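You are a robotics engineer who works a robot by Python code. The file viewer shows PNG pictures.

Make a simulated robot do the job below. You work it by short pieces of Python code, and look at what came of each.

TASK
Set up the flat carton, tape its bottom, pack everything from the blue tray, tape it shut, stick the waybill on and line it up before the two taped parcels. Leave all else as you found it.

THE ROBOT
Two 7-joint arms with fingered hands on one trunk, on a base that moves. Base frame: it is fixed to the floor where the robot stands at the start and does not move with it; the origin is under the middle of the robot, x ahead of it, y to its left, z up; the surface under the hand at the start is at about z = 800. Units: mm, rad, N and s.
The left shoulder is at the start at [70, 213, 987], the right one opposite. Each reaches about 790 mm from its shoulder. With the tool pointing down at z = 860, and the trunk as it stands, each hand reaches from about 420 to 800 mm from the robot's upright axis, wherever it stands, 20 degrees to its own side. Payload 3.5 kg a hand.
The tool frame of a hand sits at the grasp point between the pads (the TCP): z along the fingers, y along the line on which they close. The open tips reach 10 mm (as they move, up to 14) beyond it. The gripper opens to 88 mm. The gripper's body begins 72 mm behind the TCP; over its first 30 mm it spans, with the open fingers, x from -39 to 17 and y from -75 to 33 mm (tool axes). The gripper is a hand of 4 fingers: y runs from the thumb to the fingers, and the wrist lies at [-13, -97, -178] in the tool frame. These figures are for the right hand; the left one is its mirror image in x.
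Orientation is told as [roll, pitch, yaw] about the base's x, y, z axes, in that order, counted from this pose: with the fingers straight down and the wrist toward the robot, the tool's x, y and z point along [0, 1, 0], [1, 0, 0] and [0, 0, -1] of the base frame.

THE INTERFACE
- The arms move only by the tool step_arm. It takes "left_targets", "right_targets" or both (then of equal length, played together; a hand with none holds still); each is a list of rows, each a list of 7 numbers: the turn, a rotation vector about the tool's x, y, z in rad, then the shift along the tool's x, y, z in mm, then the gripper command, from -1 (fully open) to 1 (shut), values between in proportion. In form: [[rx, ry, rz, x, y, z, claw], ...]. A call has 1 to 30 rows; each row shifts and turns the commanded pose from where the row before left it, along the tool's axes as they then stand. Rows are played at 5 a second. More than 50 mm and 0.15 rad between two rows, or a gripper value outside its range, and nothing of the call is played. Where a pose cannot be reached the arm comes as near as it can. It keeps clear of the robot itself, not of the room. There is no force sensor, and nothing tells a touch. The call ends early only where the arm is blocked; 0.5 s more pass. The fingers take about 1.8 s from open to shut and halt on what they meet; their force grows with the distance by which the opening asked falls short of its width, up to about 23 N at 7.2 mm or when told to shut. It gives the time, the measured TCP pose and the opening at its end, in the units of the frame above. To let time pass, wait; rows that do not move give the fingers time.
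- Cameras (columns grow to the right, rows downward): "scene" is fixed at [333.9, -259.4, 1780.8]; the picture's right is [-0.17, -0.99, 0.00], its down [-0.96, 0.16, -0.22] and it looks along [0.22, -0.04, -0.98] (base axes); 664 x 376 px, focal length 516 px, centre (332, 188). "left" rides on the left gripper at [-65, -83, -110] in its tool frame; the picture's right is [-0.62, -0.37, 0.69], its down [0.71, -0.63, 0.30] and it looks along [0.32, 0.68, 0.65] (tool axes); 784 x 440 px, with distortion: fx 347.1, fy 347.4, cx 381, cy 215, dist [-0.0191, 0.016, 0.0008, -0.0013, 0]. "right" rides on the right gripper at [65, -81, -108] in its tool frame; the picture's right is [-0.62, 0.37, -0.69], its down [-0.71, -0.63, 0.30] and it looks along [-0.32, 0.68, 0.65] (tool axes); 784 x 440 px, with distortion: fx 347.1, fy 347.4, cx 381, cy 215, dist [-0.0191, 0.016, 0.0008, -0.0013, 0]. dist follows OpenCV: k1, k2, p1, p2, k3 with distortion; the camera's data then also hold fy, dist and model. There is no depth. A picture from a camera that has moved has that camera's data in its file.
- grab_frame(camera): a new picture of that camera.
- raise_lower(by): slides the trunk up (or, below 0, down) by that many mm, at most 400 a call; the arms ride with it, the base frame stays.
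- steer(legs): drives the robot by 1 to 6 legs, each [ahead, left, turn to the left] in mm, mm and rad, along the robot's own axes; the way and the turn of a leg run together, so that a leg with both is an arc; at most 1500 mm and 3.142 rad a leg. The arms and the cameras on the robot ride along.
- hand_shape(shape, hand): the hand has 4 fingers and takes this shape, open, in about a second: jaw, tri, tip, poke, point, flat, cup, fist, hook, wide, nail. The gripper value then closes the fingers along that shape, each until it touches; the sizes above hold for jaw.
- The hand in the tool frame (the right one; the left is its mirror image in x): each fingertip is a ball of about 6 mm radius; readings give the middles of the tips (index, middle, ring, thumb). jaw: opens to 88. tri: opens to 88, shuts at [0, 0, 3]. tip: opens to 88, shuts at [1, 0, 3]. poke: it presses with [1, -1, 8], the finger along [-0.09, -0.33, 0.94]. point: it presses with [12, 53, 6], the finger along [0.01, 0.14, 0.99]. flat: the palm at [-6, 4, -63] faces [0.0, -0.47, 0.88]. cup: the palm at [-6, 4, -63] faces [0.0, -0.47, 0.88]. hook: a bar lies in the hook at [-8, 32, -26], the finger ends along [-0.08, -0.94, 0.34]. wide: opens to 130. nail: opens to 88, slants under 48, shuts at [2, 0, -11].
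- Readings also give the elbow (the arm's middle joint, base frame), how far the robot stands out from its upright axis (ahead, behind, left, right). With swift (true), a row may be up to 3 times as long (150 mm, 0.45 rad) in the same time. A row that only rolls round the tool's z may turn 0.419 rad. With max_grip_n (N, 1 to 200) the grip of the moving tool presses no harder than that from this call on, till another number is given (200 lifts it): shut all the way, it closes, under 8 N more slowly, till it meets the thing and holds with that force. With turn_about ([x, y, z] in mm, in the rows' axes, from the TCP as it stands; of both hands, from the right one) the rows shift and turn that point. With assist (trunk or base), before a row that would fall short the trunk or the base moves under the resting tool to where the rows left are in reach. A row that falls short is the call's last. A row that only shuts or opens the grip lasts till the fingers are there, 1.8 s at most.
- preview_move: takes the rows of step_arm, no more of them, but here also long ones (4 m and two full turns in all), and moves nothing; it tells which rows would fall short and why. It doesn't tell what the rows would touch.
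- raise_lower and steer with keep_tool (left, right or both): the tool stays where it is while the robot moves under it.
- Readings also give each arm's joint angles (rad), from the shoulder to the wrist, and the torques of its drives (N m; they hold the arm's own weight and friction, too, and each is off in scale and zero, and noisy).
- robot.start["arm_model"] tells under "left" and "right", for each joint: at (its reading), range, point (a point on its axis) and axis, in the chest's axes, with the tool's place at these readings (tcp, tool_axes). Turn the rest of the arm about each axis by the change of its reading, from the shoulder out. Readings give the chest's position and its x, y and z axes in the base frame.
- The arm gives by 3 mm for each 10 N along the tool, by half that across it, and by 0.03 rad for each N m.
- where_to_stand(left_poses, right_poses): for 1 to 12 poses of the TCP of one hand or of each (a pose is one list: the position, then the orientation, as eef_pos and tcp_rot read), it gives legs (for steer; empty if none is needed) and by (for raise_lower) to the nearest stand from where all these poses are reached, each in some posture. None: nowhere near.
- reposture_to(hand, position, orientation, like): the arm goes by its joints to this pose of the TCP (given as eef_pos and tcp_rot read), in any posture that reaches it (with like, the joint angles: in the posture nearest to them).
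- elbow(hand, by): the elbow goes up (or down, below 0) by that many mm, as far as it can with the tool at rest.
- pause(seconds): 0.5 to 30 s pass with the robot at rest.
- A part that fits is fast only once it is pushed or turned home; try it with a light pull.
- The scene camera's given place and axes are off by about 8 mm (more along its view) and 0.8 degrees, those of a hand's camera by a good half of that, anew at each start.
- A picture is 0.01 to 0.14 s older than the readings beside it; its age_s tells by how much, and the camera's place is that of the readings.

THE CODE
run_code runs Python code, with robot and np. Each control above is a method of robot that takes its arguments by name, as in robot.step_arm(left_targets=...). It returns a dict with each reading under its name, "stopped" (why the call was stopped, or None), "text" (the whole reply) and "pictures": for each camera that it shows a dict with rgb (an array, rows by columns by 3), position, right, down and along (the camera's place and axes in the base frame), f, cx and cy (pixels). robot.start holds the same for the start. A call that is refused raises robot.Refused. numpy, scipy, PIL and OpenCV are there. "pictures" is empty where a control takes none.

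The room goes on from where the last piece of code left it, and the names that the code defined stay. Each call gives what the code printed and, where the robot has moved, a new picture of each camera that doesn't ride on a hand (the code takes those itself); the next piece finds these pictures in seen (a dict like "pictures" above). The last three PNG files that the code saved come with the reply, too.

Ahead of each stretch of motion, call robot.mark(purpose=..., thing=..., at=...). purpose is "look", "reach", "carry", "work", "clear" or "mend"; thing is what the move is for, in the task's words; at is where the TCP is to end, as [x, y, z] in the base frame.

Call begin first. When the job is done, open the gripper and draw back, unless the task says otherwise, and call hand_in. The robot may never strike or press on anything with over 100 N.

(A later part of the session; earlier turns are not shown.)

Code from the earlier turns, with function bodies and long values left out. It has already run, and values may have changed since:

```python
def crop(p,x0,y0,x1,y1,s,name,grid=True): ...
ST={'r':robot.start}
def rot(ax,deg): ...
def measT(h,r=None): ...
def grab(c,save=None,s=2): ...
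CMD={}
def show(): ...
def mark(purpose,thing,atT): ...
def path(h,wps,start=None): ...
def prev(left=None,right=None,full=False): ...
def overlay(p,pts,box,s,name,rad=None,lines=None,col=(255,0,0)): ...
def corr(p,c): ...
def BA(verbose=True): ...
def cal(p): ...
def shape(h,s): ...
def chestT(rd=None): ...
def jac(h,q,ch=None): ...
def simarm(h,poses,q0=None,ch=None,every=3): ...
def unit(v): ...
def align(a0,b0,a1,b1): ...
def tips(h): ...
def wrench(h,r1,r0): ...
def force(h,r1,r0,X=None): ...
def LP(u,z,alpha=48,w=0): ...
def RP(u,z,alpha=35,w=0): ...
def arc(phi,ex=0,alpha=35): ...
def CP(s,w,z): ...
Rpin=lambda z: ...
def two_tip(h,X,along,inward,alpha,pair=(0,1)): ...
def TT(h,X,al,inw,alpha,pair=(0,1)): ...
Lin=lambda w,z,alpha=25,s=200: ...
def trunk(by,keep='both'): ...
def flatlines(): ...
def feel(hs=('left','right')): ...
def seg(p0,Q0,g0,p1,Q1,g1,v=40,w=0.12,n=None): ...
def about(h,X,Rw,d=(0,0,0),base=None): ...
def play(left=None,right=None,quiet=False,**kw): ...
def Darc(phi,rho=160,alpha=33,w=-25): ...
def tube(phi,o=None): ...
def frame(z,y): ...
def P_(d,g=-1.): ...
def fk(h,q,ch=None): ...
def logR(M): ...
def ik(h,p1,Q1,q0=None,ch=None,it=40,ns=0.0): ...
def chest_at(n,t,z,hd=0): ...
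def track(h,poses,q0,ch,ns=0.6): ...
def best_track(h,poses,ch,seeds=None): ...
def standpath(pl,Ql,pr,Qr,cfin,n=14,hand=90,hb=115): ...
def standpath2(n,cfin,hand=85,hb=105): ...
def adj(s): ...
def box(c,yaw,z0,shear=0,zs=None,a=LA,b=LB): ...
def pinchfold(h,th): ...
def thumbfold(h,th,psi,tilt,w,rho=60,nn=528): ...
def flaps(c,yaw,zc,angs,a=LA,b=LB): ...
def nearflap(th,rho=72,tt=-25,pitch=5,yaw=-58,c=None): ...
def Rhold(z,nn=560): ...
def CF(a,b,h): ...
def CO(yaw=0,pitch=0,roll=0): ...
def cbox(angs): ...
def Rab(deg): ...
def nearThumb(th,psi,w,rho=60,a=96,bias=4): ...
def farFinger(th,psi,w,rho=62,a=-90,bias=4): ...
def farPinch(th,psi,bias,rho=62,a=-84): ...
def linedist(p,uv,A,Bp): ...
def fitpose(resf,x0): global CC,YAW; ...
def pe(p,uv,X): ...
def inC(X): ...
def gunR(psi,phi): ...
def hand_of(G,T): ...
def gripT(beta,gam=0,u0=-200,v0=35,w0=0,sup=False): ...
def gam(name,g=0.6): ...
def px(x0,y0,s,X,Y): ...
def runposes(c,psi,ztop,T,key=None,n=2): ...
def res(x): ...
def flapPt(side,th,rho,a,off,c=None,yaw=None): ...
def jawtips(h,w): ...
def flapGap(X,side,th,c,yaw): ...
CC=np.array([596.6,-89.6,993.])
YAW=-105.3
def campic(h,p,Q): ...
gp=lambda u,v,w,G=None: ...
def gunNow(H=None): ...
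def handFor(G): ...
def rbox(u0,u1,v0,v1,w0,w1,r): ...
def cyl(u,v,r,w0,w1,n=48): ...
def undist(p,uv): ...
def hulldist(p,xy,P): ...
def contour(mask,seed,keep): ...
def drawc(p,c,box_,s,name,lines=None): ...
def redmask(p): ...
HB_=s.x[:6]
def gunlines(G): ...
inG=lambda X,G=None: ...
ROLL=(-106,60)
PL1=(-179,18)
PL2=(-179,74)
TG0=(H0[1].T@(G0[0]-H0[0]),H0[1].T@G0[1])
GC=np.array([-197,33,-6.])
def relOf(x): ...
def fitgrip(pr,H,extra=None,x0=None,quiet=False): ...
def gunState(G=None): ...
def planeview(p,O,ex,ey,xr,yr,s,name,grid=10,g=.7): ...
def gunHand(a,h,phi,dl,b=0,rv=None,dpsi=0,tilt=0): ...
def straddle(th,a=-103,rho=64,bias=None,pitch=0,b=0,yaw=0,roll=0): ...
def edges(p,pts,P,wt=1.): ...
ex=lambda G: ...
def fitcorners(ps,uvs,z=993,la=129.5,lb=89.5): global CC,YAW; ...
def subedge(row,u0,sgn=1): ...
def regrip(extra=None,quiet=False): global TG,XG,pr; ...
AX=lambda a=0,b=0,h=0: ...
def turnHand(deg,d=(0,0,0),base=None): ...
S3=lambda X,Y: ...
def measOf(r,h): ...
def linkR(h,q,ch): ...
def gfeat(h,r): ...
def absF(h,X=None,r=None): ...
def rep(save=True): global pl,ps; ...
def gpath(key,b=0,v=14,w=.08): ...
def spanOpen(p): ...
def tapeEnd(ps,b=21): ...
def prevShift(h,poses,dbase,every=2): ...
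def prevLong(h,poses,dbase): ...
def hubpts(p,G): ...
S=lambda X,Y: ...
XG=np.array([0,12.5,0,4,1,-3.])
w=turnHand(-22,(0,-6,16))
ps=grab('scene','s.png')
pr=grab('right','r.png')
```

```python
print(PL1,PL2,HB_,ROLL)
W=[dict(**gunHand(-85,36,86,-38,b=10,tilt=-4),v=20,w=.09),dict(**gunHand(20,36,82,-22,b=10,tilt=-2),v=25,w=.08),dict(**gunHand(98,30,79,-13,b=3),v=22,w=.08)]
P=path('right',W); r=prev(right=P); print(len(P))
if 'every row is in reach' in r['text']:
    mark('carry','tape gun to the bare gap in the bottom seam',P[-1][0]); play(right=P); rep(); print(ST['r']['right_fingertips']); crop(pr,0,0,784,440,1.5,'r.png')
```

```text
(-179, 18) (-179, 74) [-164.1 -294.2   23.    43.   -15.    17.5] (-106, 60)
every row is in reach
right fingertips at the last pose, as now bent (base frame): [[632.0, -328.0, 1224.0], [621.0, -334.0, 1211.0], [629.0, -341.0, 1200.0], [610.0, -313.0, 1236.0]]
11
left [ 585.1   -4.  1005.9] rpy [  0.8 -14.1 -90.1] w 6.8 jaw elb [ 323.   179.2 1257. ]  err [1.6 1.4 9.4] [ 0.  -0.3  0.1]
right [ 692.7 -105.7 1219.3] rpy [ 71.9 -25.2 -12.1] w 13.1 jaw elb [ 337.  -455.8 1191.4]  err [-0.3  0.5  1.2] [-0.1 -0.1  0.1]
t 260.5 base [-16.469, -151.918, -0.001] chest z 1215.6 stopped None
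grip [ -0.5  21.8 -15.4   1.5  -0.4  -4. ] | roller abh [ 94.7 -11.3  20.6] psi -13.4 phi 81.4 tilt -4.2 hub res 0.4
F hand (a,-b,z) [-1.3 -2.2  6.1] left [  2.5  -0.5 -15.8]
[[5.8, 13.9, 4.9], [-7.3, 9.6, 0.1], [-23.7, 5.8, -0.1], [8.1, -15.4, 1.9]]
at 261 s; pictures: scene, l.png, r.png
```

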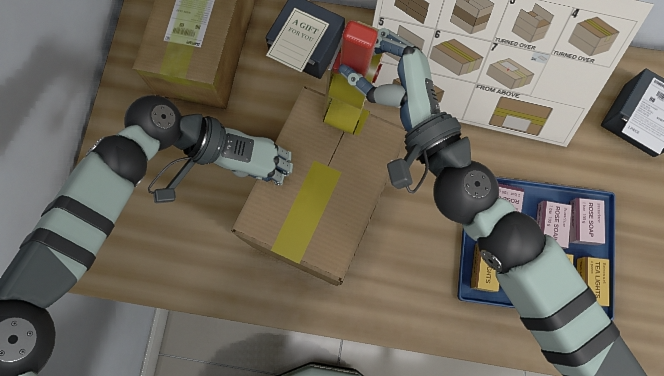

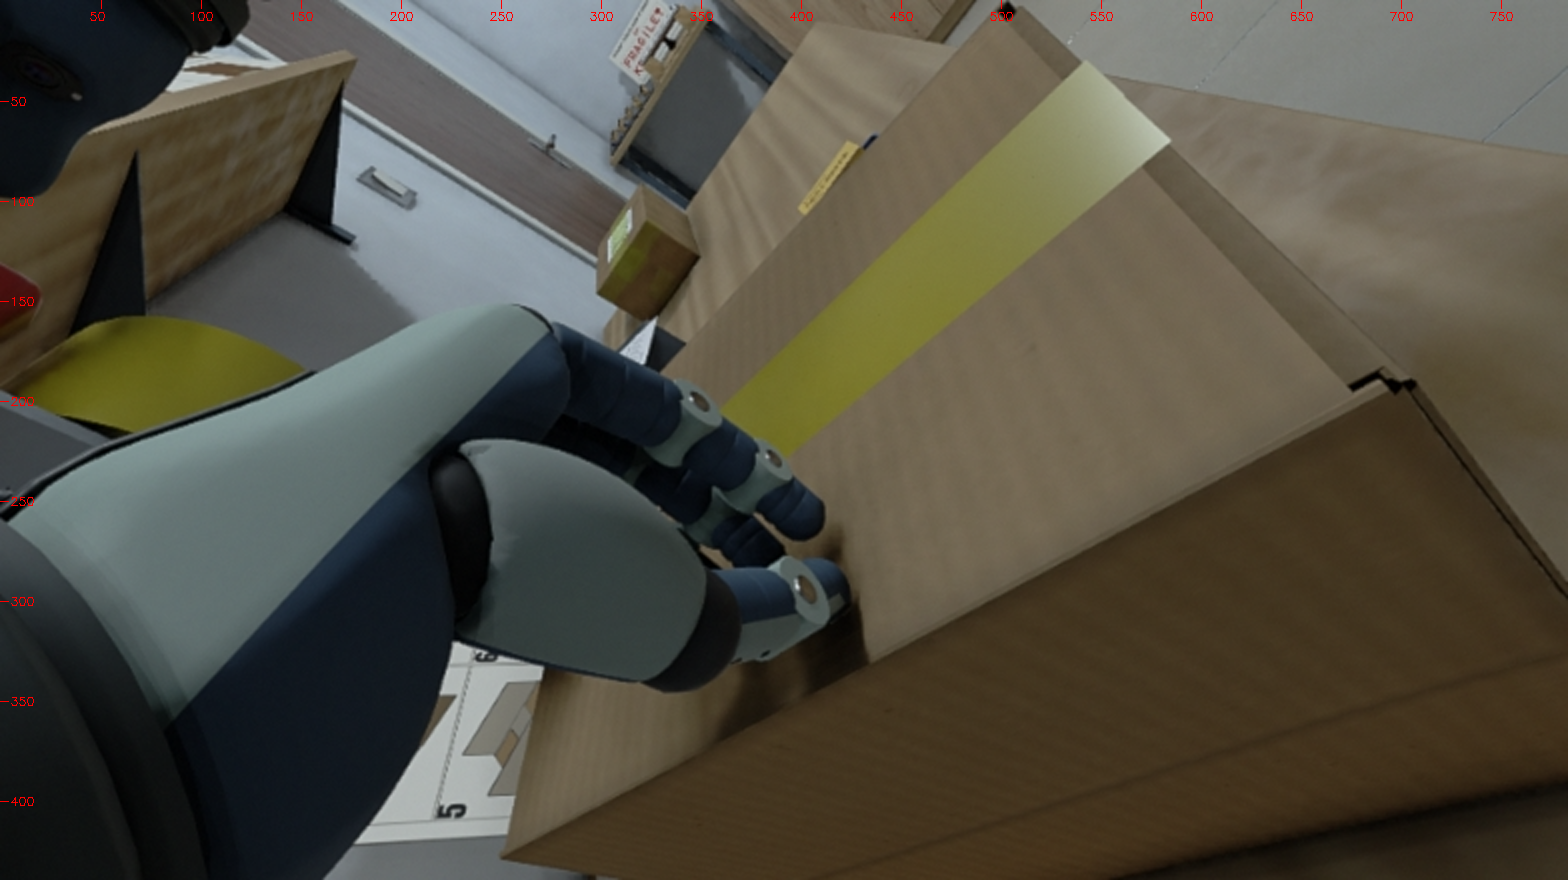

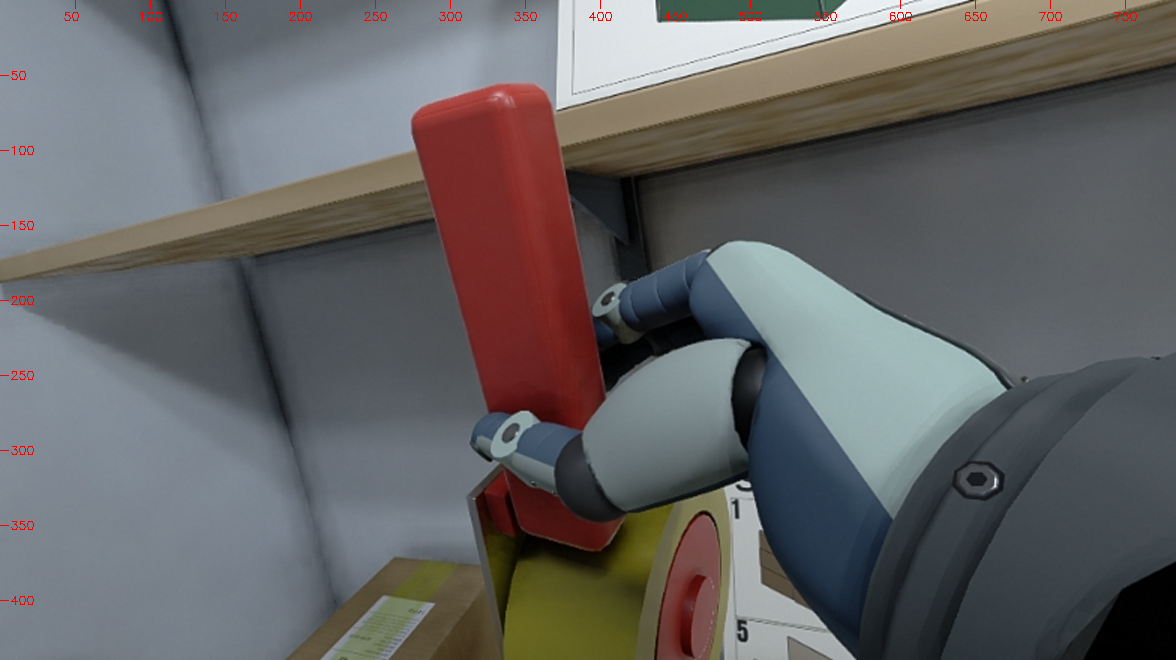

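```python
P=gpath([(104,19,73,-7),(104,11,66,-2),(101,9.5,58,3)],b=3,v=12,w=.07); r=prev(right=P); print(len(P))
if 'every row is in reach' in r['text']:
    mark('work','press the roller onto the bottom seam',P[-1][0]); play(right=P); rep(); print(ST['r']['right_fingertips']); overlay(ps,None,(220,20,460,300),3,'s.png',lines=gunlines(gunNow())+[[CF(-131,0,0),CF(131,0,0)]])
```

```text
every row is in reach
right fingertips at the last pose, as now bent (base frame): [[571.0, -284.0, 1203.0], [568.0, -292.0, 1192.0], [568.0, -299.0, 1177.0], [549.0, -270.0, 1191.0]]
8
left [ 584.4   -5.7 1005.9] rpy [  1.  -14.1 -90.1] w 8.3 jaw elb [ 322.1  178.3 1252. ]  err [ 0.9 -0.4  9.4] [ 0.  -0.4  0.1]
right [ 617.8  -86.2 1207.9] rpy [ 69.8 -31.2 -16.5] w 14.2 jaw elb [ 323.6 -480.3 1181.2]  err [-3.4 -1.  14.8] [ 0.7 -1.   0. ]
t 262.6 base [-16.469, -151.918, -0.001] chest z 1215.8 stopped None
grip [ -0.4  19.6 -13.3   0.5   0.7  -5.3] | roller abh [47.1  3.7 11.6] psi -18.9 phi 73.3 tilt -0.3 hub res 0.2
F hand (a,-b,z) [  4.    2.4 -16.5] left [  0.9   0.2 -13.7]
[[6.6, 15.0, 5.0], [-5.9, 11.8, 0.8], [-22.8, 8.1, -0.2], [9.5, -14.0, 1.8]]
at 263 s; pictures: scene, l.png, s.png
```

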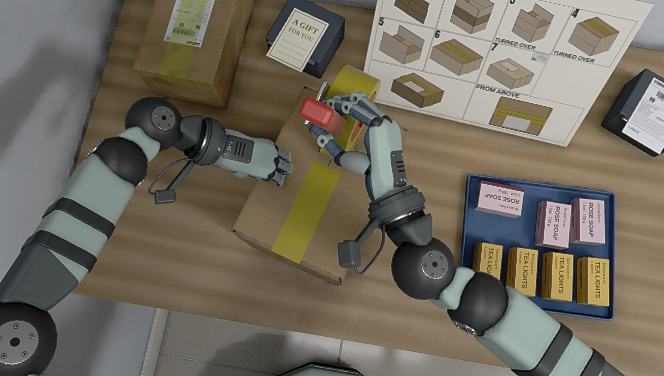

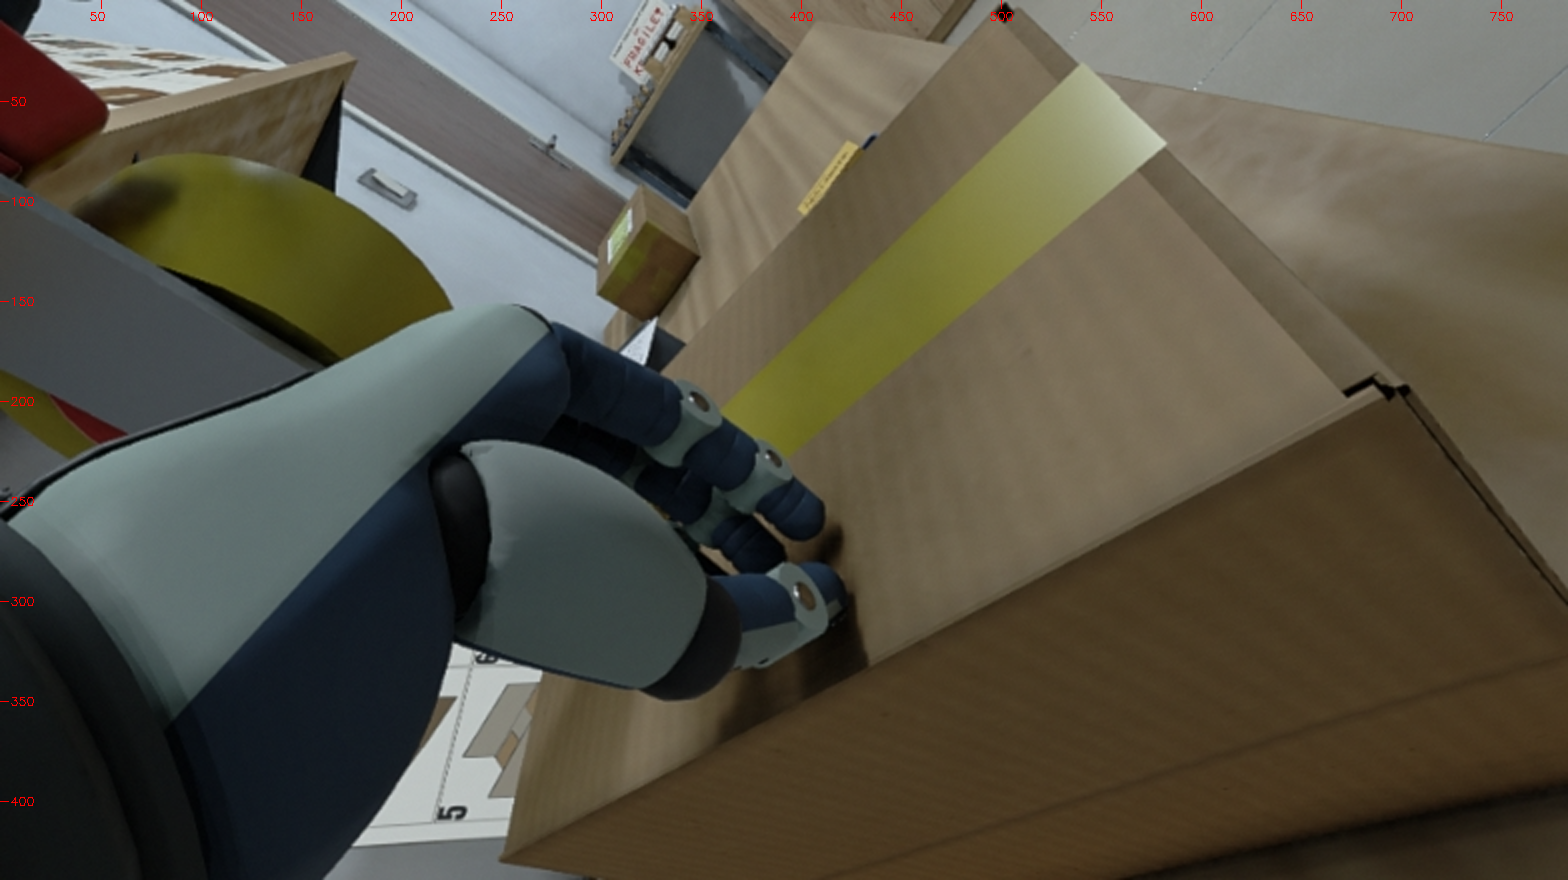

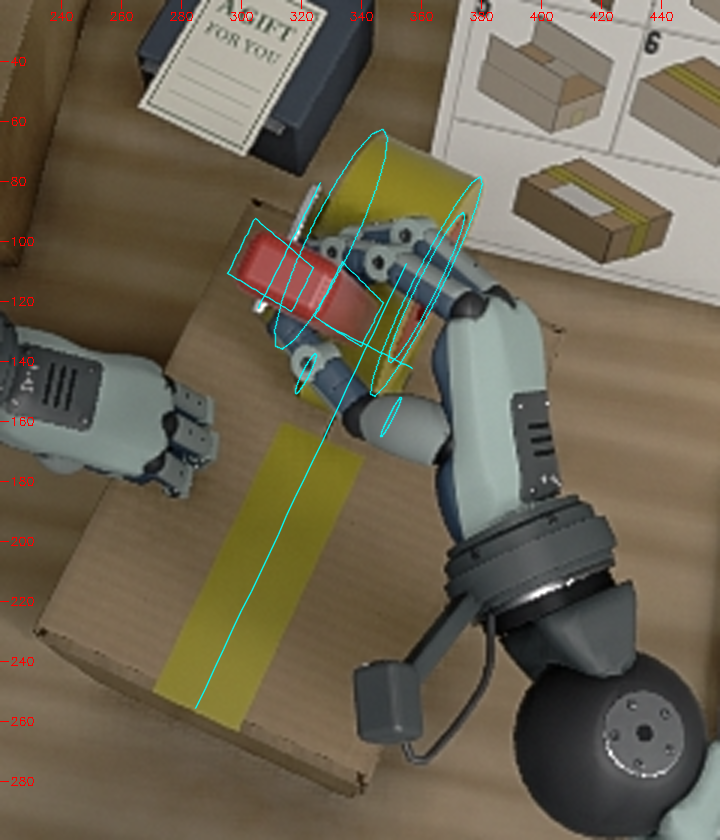

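```python
P=path('right',[dict(**gunHand(a,9.5,ph,dl,b=2,dpsi=1),v=14,w=.07) for a,ph,dl in [(60,60,1),(0,59,2),(-60,57,3)]]); r=prev(right=P); print(len(P))
if 'every row is in reach' in r['text']:
    mark('work','roll the tape along the bottom seam',P[-1][0]); play(right=P); rep(); print(ST['r']['right_fingertips']); overlay(ps,None,(220,60,460,340),3,'s.png',lines=gunlines(gunNow())+[[CF(-131,0,0),CF(131,0,0)]])
```

```text
every row is in reach
right fingertips at the last pose, as now bent (base frame): [[435.0, -192.0, 1203.0], [433.0, -201.0, 1192.0], [433.0, -209.0, 1176.0], [412.0, -179.0, 1191.0]]
13
left [ 585.6   -4.8 1006.6] rpy [  1.  -14.1 -90.1] w 6.5 jaw elb [ 317.9  179.9 1257. ]  err [ 2.1  0.5 10.1] [ 0.  -0.4  0.1]
right [ 461.3  -46.7 1195.4] rpy [ 70.6 -32.5 -14.7] w 12.8 jaw elb [ 325.5 -466.  1153.3]  err [-0.2 -3.   4.7] [-0.5 -1.   0.1]
t 265.6 base [-16.469, -151.918, -0.001] chest z 1211.5 stopped None
grip [ 3.2 18.5 -1.   0.   2.3 -6.1] | roller abh [-65.8   5.7  12.1] psi -18.5 phi 59.3 tilt -1.1 hub res 0.3
F hand (a,-b,z) [ 0.4 -0.1 -5.2] left [  1.   -0.6 -15.1]
[[6.4, 12.8, 3.8], [-8.5, 12.7, 0.8], [-22.8, 11.9, -0.4], [9.5, -15.8, 1.8]]
at 266 s; pictures: scene, l.png, s.png
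```

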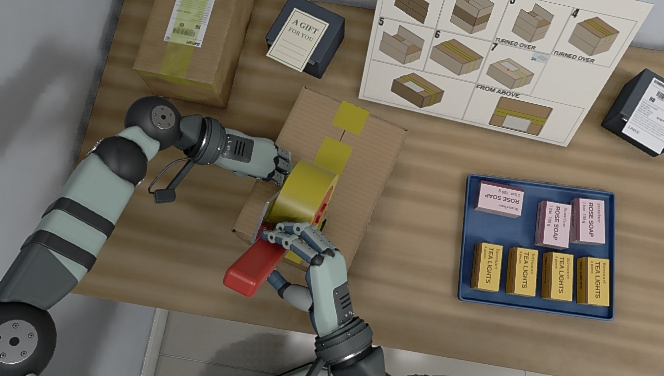

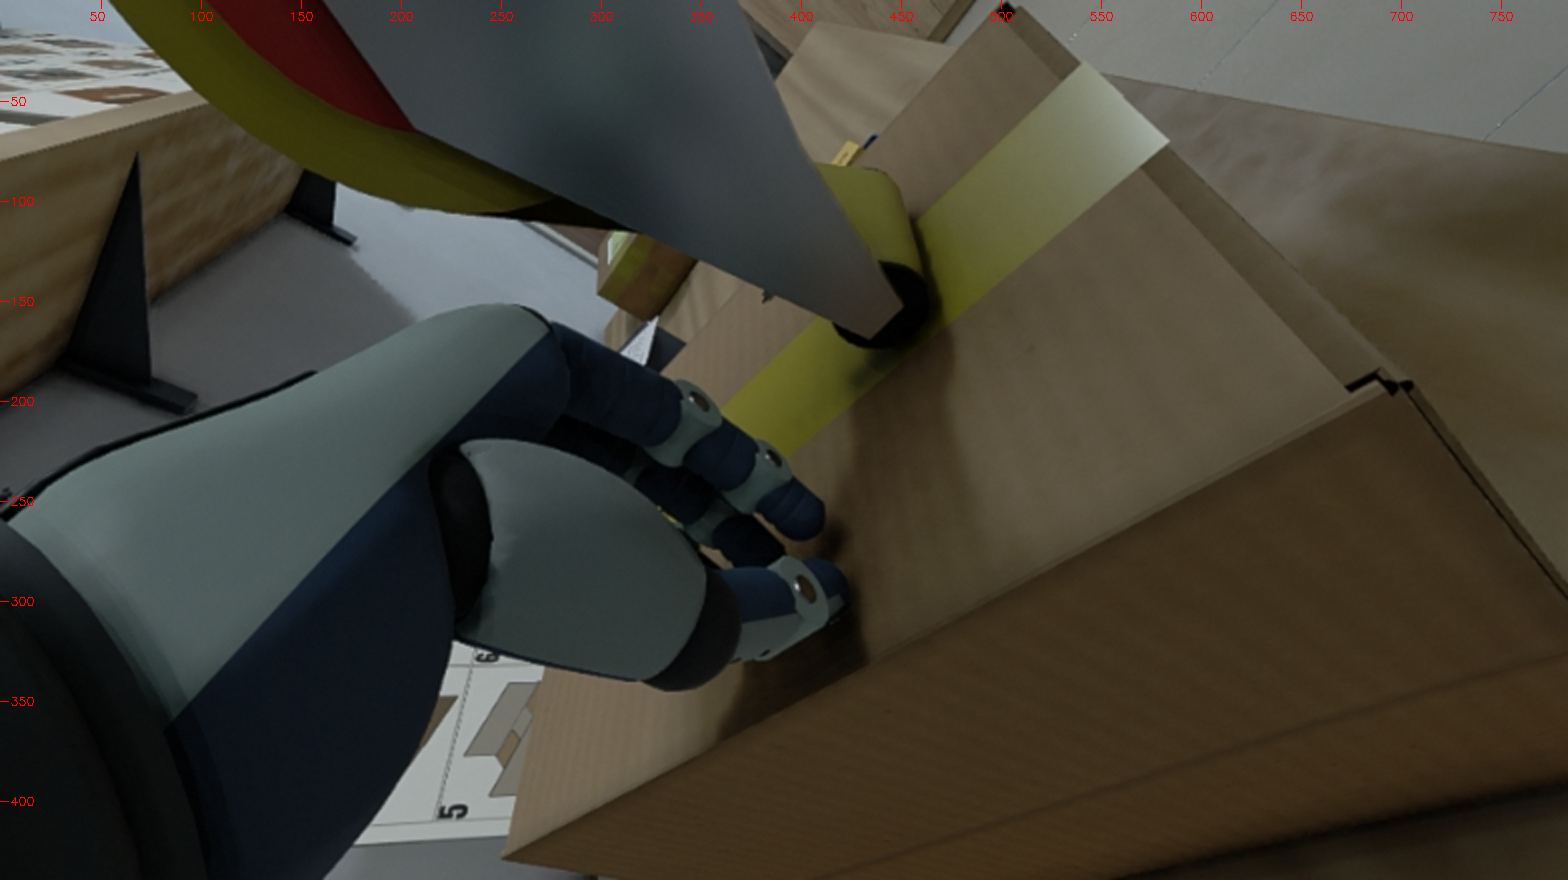

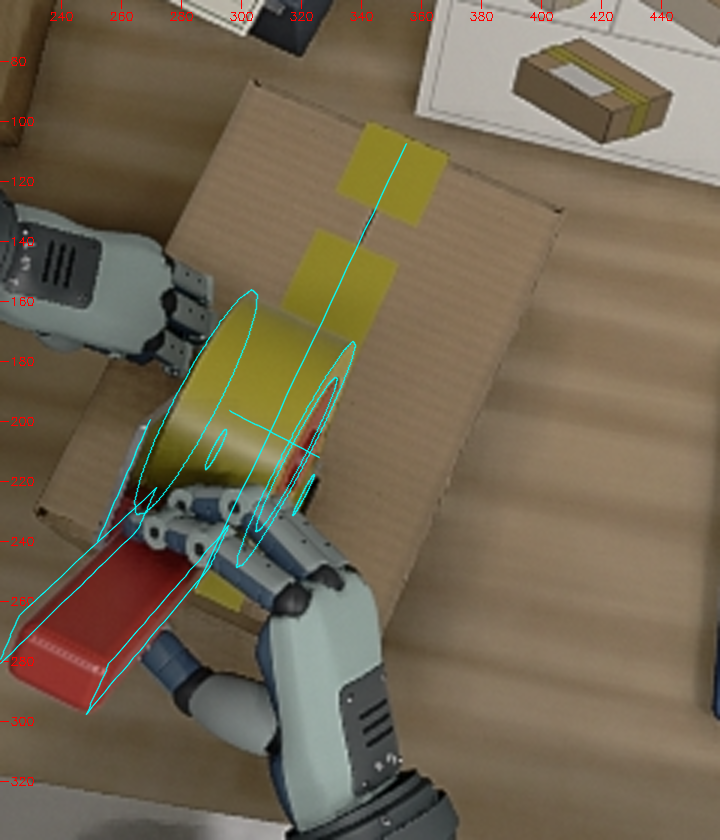

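```python
def ladder(dl,b=3):
    K1=[(-85,10,50,3),(-95,10,30,dl),(-100,10,10,dl),(-106,10,-8,dl)]
    K2=[(-114,10,-23,dl),(-126,10,-33,dl),(-137,6,-36,dl),(-140,-5,-36,dl),(-140,-58,-36,dl)]
    return K1,K2
for dl in (3,12,25):
    K1,K2=ladder(dl)
    P=[(k['p'],k['R'],1) for k in [gunHand(*k,b=3) for k in K1+K2]]
    print(dl,prevLong('right',P,(0,0,0)))
    p,Q,_=P[-1]; print(' TCP',p,'wrist',p+Q@np.array([-13,-97,-178]),'cam',p+Q@np.array([65,-82,-109]))
```

```text
3 every row is in reach
 TCP [286.8   3.6 842.6] wrist [ 251.6 -171.4  745.7] cam [228.4 -71.  724.8]
12 every row is in reach
 TCP [286.4   3.7 843.1] wrist [ 238.8 -165.4  741.2] cam [212.3 -64.2 730.3]
25 right hand would fall short: row 2, 3, 4, 5, 6, 7, 8, 9 (row 2: the arm would meet the robot's body; short by 9.0 mm and 0.0 rad; 
 TCP [286.    3.9 844. ] wrist [ 219.  -156.4  738.6] cam [190.5 -55.2 742.8]
at 266 s; pictures: scene
```

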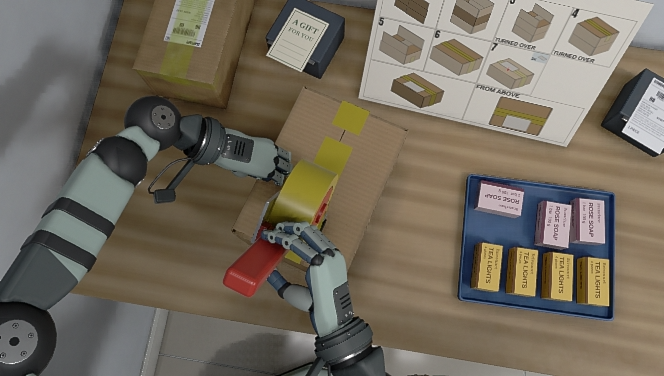

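```python
K1,K2=ladder(5)
P=gpath(K1,b=3,v=22,w=.1); r=prev(right=P); print(len(P))
if 'every row is in reach' in r['text']:
    mark('work','roll the tape to the near edge, lowering the handle',P[-1][0]); play(right=P); rep(); print(ST['r']['right_fingertips']); overlay(ps,None,(160,120,440,376),3,'s.png',lines=gunlines(gunNow())+[[CF(-131,0,0),CF(131,0,0)]]); overlay(pr,None,(0,0,784,440),1.5,'r.png',lines=gunlines(gunNow())+[[CF(-131,-89,0),CF(-131,89,0)]])
```

```text
every row is in reach
right fingertips at the last pose, as now bent (base frame): [[281.0, -89.0, 1020.0], [288.0, -103.0, 1020.0], [295.0, -115.0, 1021.0], [278.0, -90.0, 991.0]]
15
left [ 585.9   -5.3 1006.3] rpy [  1.  -14.1 -90.1] w 8.2 jaw elb [ 317.9  179.9 1257. ]  err [2.4 0.  9.8] [ 0.  -0.4  0.1]
right [ 296.6   -1.9 1009.5] rpy [-78.4 -84.  135. ] w 13.8 jaw elb [ 232.4 -411.2  978. ]  err [-1.8 -2.3  2.2] [-0.5 -1.2  0.4]
t 269.1 base [-16.469, -151.918, -0.001] chest z 1213.4 stopped None
grip [ 5.6 20.1  4.4  3.4 -0.9 -8.5] | roller abh [-102.8   -3.4   12.9] psi -13.1 phi -9.1 tilt -2.0 hub res 0.4
F hand (a,-b,z) [-0.3  0.  -0.2] left [  0.4   0.4 -14.8]
[[5.5, 12.5, 4.3], [-8.5, 12.7, 0.8], [-23.4, 13.2, 0.1], [9.3, -16.8, 2.6]]
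at 269 s; pictures: scene, l.png, s.png, r.png
```

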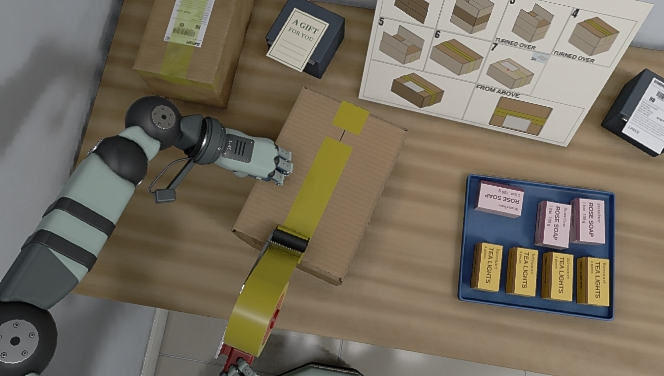

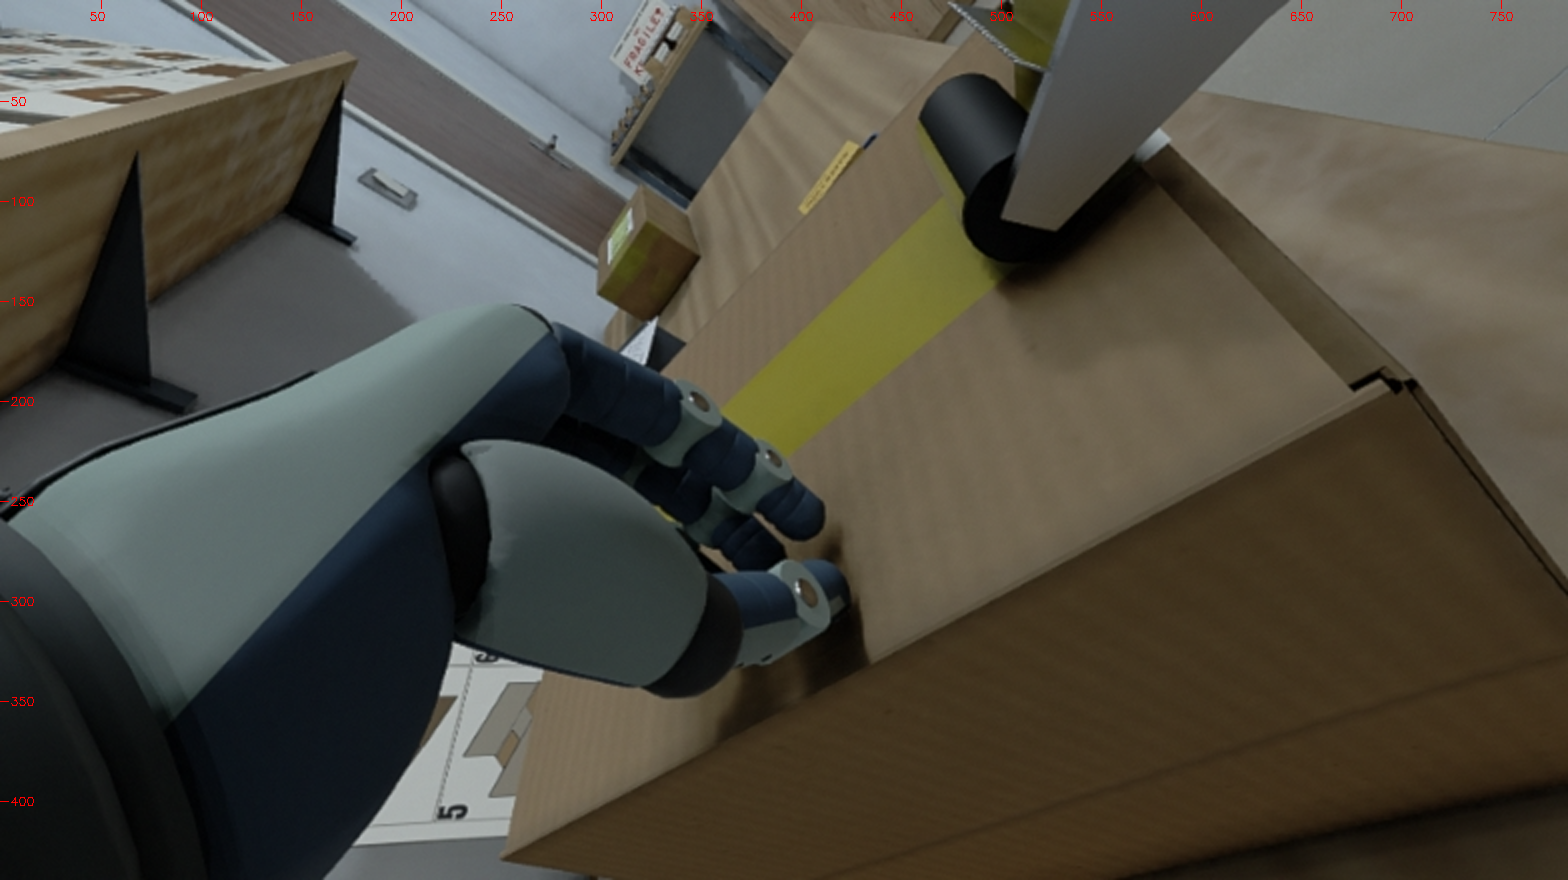

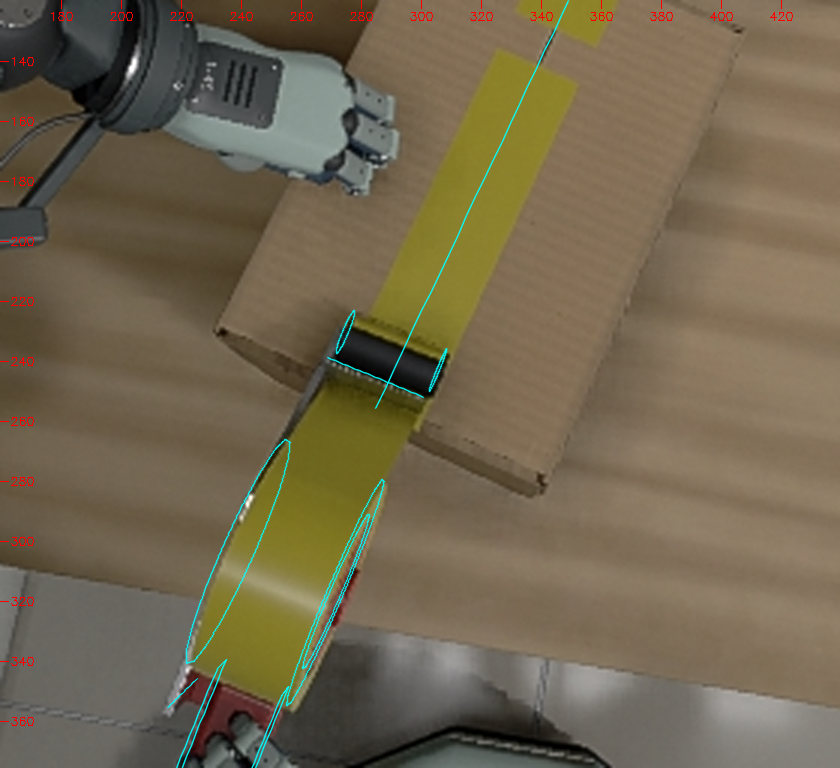

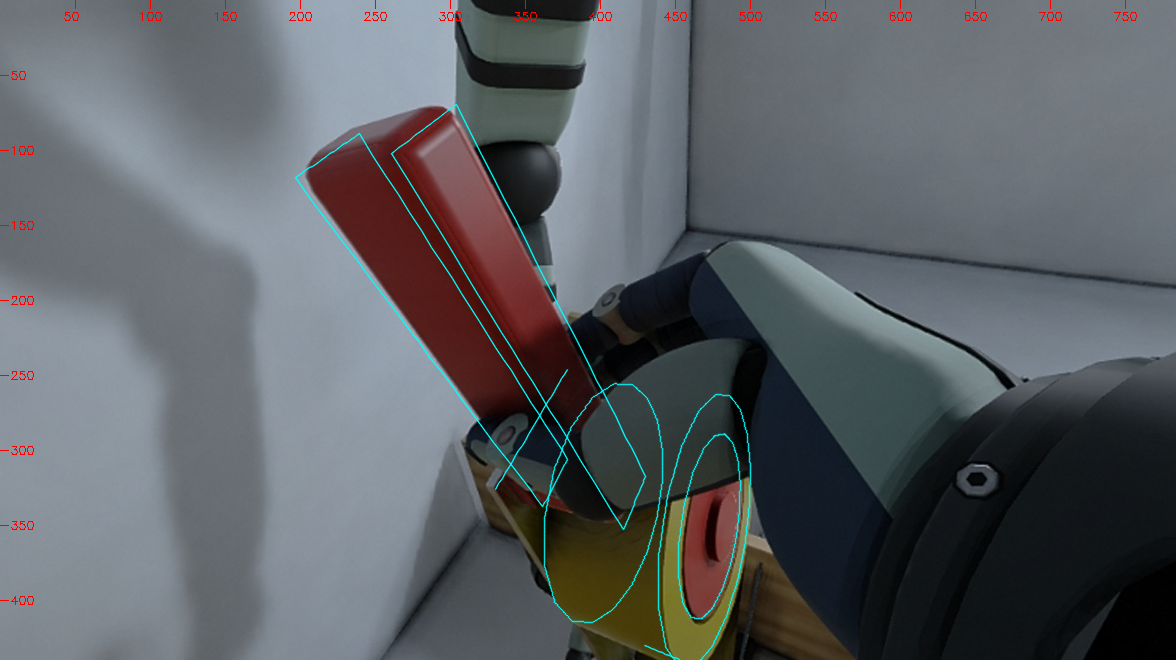

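```python
K2=[(-112,10,-23,2),(-124,10,-34,-1),(-136,6,-38,-2),(-140,-5,-38,-2),(-140,-24,-38,-2)]
P=gpath(K2,b=1,v=14,w=.08); r=prev(right=P); print(len(P))
if 'every row is in reach' in r['text']:
    mark('work','roll the tape over the edge onto the near wall',P[-1][0]); play(right=P); rep(); print(ST['r']['right_fingertips']); overlay(ps,None,(160,120,440,376),3,'s.png',lines=gunlines(gunNow())+[[CF(-131,0,0),CF(131,0,0)],[CF(-131,-89,0),CF(-131,89,0),CF(131,89,0),CF(131,-89,0),CF(-131,-89,0)]])
```

```text
every row is in reach
right fingertips at the last pose, as now bent (base frame): [[266.0, -77.0, 876.0], [270.0, -89.0, 885.0], [274.0, -99.0, 895.0], [278.0, -89.0, 852.0]]
13
left [ 589.2   -5.2 1005.8] rpy [  1.3 -14.3 -90.4] w 5.3 jaw elb [ 317.9  179.9 1257. ]  err [5.7 0.1 9.3] [-0.2 -0.7 -0.1]
right [281.7   5.  871.4] rpy [-102.1  -49.3  154.9] w 10.0 jaw elb [ 176.6 -353.   943.2]  err [-3.7 -0.4  1.3] [-0.2  0.1  0.1]
t 272.2 base [-16.374, -151.885, -0.001] chest z 1212.2 stopped None
grip [  0.   10.4 -45.1  -7.3  -4.1  -3.9] | roller abh [-136.    30.1 -179.8] psi -24.7 phi 5.5 tilt -5.1 hub res 0.7
F hand (a,-b,z) [-0.4  0.7  3.8] left [ -4.2   0.2 -14.9]
[[3.4, 14.2, 4.0], [-8.6, 4.1, -0.8], [-23.5, 7.0, -1.5], [22.3, -5.9, -2.2]]
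at 272 s; pictures: scene, l.png, s.png
```

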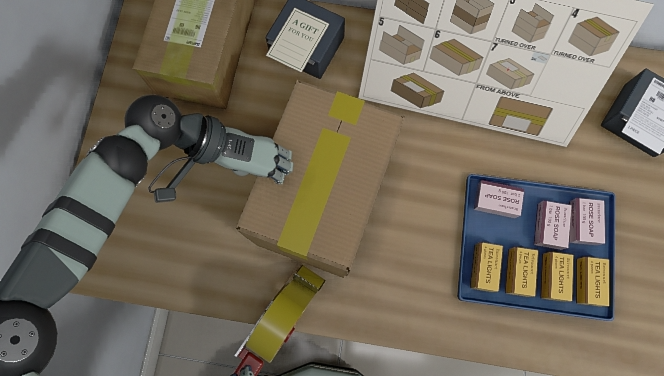

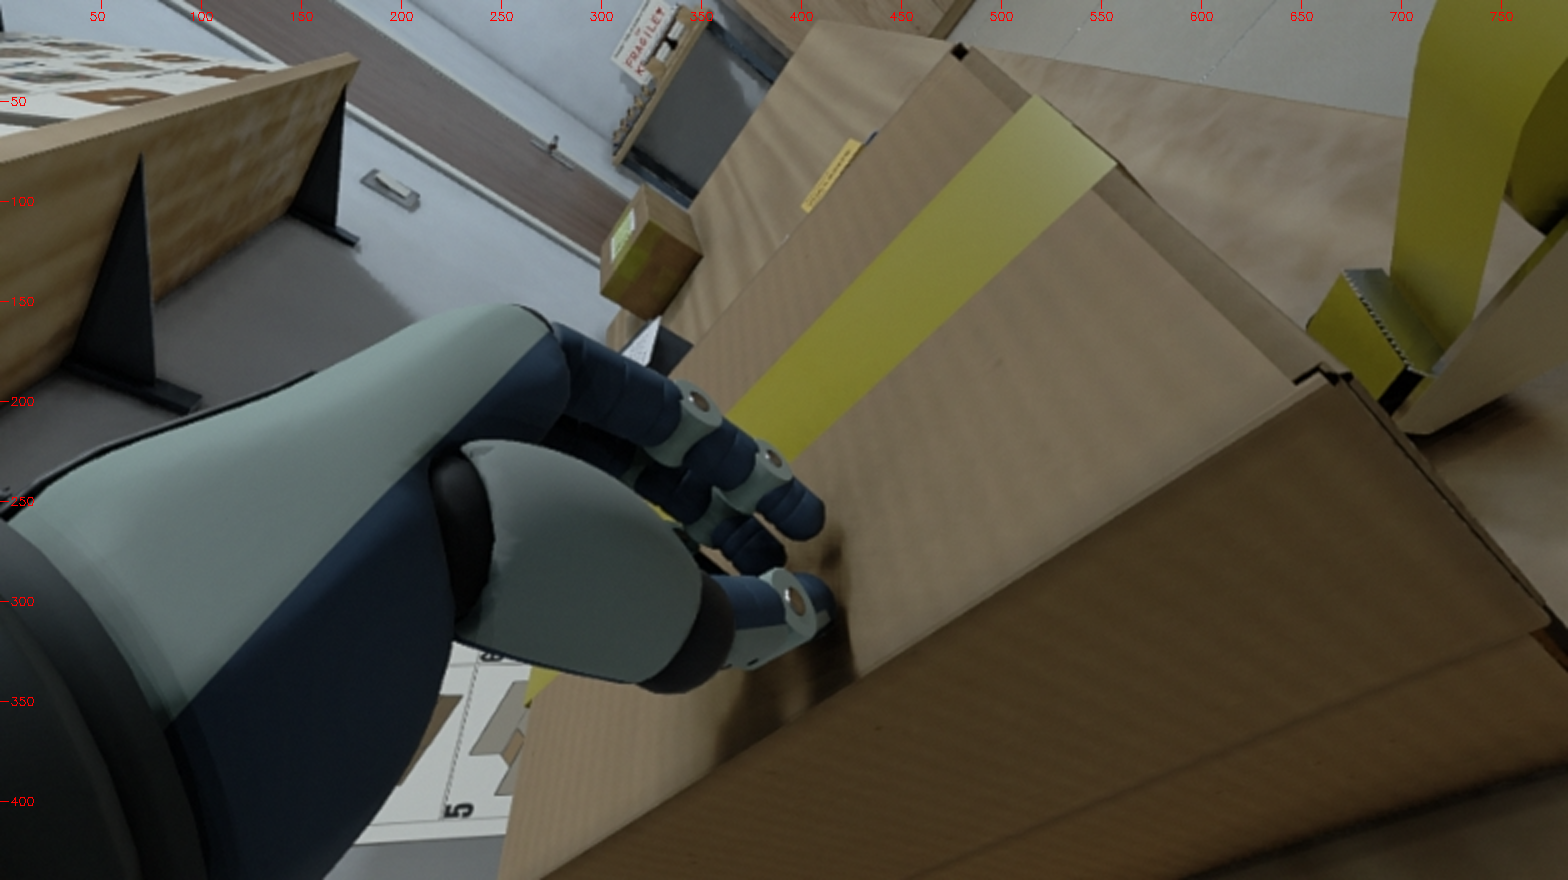

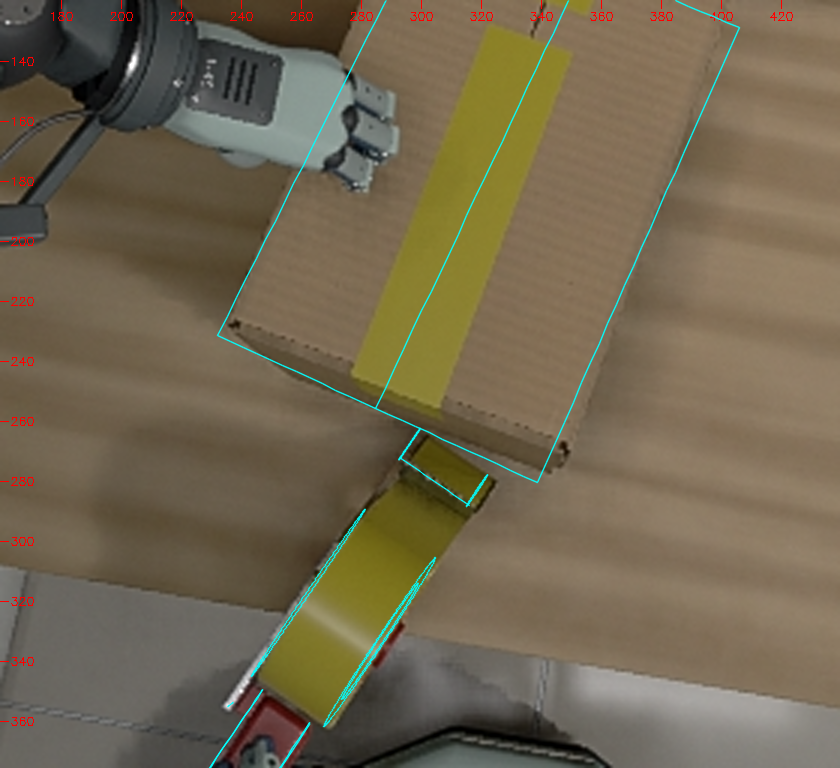

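```python
crop(ps,220,60,420,300,5,'s.png'); 
ims=[cal(grab('scene'))['rgb'].astype(float) for _ in range(6)]; pa=dict(ps); pa['rgb']=np.mean(ims,0).astype(np.uint8)
crop(pa,260,230,330,280,14,'s2.png'); gam('s2.png',.7)
```

```text
at 272 s; pictures: s.png, s2.png
```

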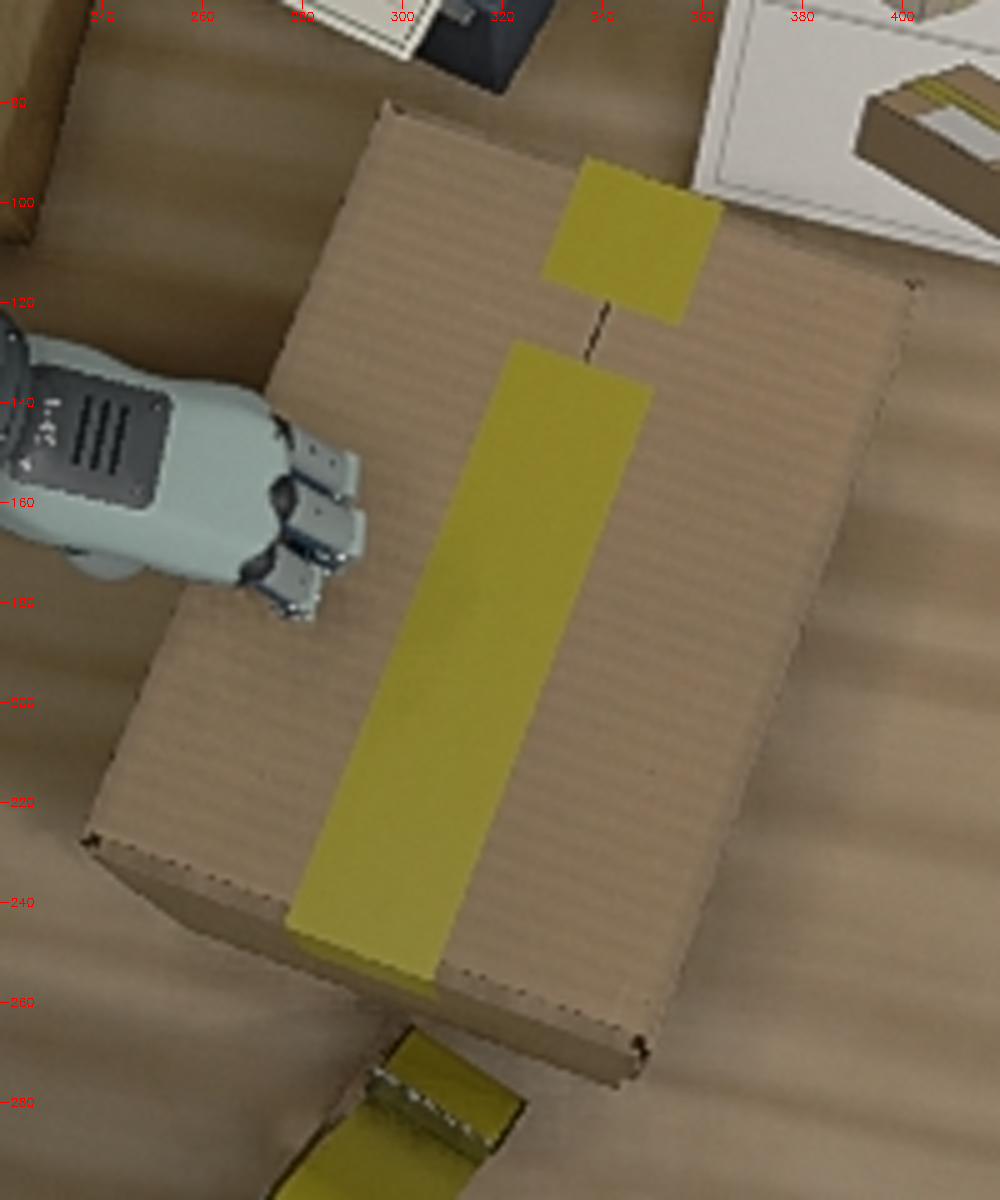

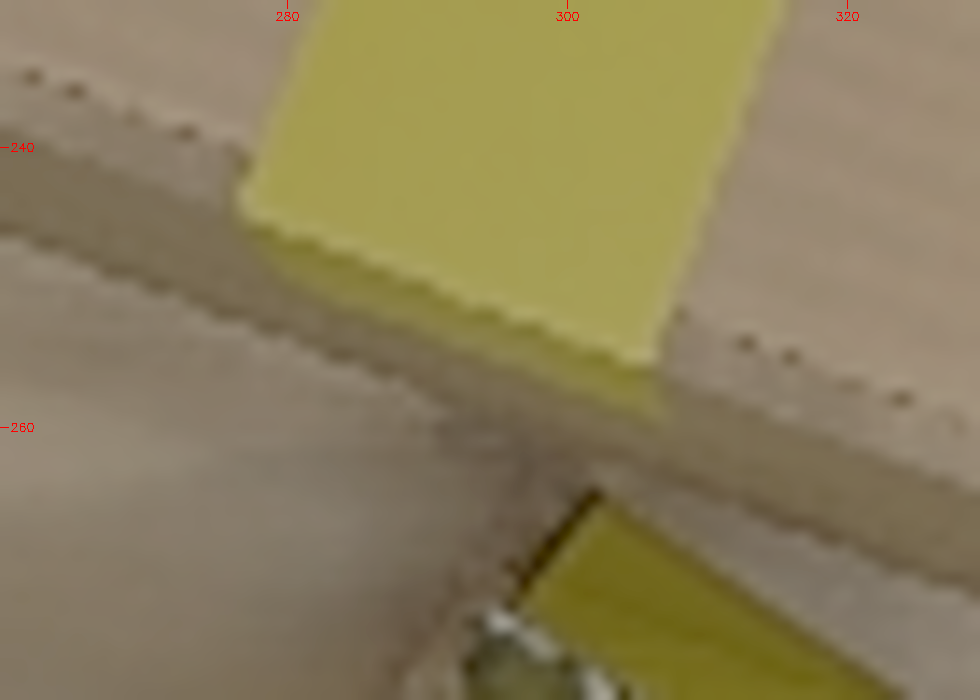

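```python
P5=lambda X,Y:px(220,60,5,X,Y)
fitcorners(ps,[P5(388,103),P5(922,283),P5(647,1050),P5(85,843)])
L=[[CF(-131,-89,h),CF(-131,89,h)] for h in (0,-66,-193)]
overlay(pa,None,(260,230,330,280),14,'s2.png',lines=L); gam('s2.png',.7)
print(gunState(),inC(gunNow()[0]),inC(measT('left')[0]),inC(CMD['left'][0]))
```

```text
CC [611.9 -79.6 993. ] YAW -101.0 res [-0.8 -2.1 -0.2  2.4  0.8  1.3  0.2 -1.6]
(array([459.4, -73.1, 813.2]), np.float64(-24.719008242335043), np.float64(5.514786137612215), np.float64(-5.098287164802741)) [-151.    22.8 -179.8] [-36.5 -68.7  12.8] [-42.1 -67.4   3.5]
at 272 s; pictures: s2.png
```

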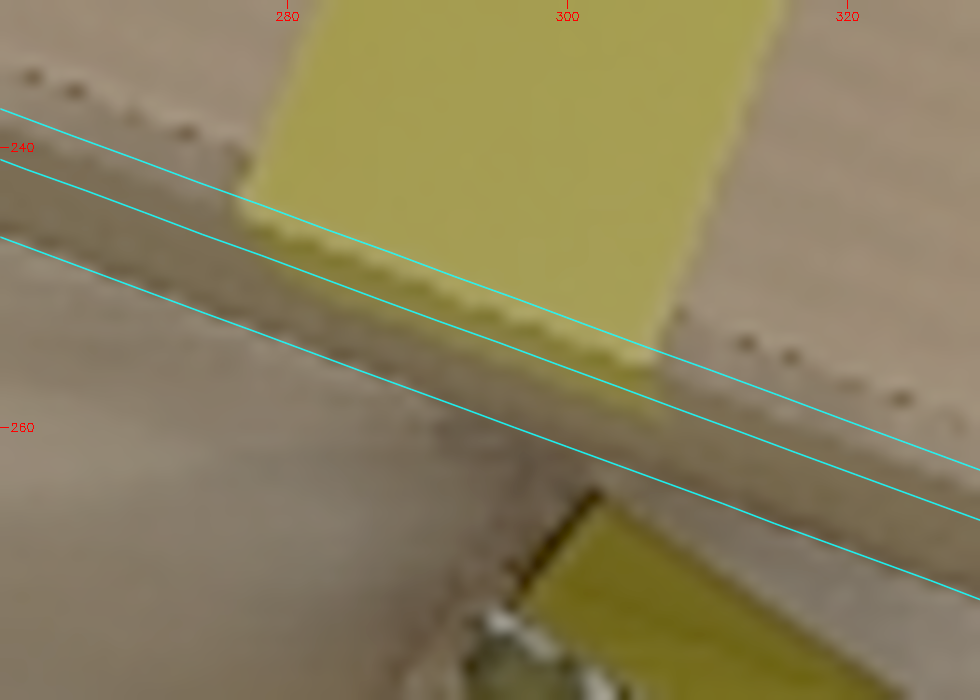

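```python
def gunHandX(a,h,phi,X,b=0,dpsi=0,tilt=0,**kw):
    t=relOf(np.array(X,float)); Rg=rot('z',YAW+90+dpsi)@rot('x',tilt)@gunR(0,phi); Q=Rg@t[1].T
    return dict(p=CF(a,b,h)-Q@t[0],R=Q,g=1,**kw)
XN=lambda dl:np.array([2,19,dl,1,0,-6.])
X0=XG.copy()
W=[gunHandX(-165,-181,20,.5*X0+.5*XN(-15),b=20,dpsi=-11,tilt=-3,v=30,w=.11),
   gunHandX(-185,-181,40,XN(-10),b=18,dpsi=-8,tilt=-1,v=30,w=.11),
   gunHandX(-200,-181,60,XN(-10),b=18,dpsi=-4,v=30,w=.11),
   gunHandX(-250,-150,78,XN(-14),b=25,dpsi=0,v=25,w=.09),
   gunHandX(-240,0,79,XN(-14),b=25,v=40),
   gunHandX(-170,45,79,XN(-14),b=18,v=35),
   gunHandX(30,40,79,XN(-14),b=14,v=40),
   gunHandX(98,28,79,XN(-14),b=8,v=22)]
P=path('right',W); print(len(P),prevLong('right',[(k['p'],k['R'],1) for k in W],(0,0,0)))
for k in W: print(k['p'],k['p']+k['R']@np.array([-13,-97,-178]),k['p']+k['R']@np.array([65,-82,-109]))
r=prev(right=P)
```

```text
36 every row is in reach
[285.7   4.7 913.7] [ 203.3 -165.   838.3] [179.9 -62.8 829.6]
[301.7 -13.9 968.4] [ 167.6 -158.3  919.1] [158.4 -58.2 950.4]
[ 342.7  -38.4 1004.8] [ 206.5 -187.6  982.9] [ 203.5  -92.6 1027.9]
[ 352.6  -52.7 1048.7] [ 226.5 -211.9 1050.4] [ 227.3 -119.4 1100.6]
[ 365.9  -55.2 1198.9] [ 239.9 -214.5 1202.2] [ 241.6 -122.2 1252.6]
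[ 436.   -61.8 1243.9] [ 309.9 -221.  1247.2] [ 311.6 -128.7 1297.6]
[ 633.   -96.1 1238.9] [ 507.  -255.3 1242.2] [ 508.7 -163.  1292.6]
[ 700.9 -103.2 1226.9] [ 574.9 -262.5 1230.2] [ 576.6 -170.1 1280.6]
every row is in reach
right fingertips at the last pose, as now bent (base frame): [[642.0, -327.0, 1234.0], [634.0, -333.0, 1221.0], [639.0, -341.0, 1210.0], [618.0, -315.0, 1244.0]]
at 272 s; pictures: scene
```

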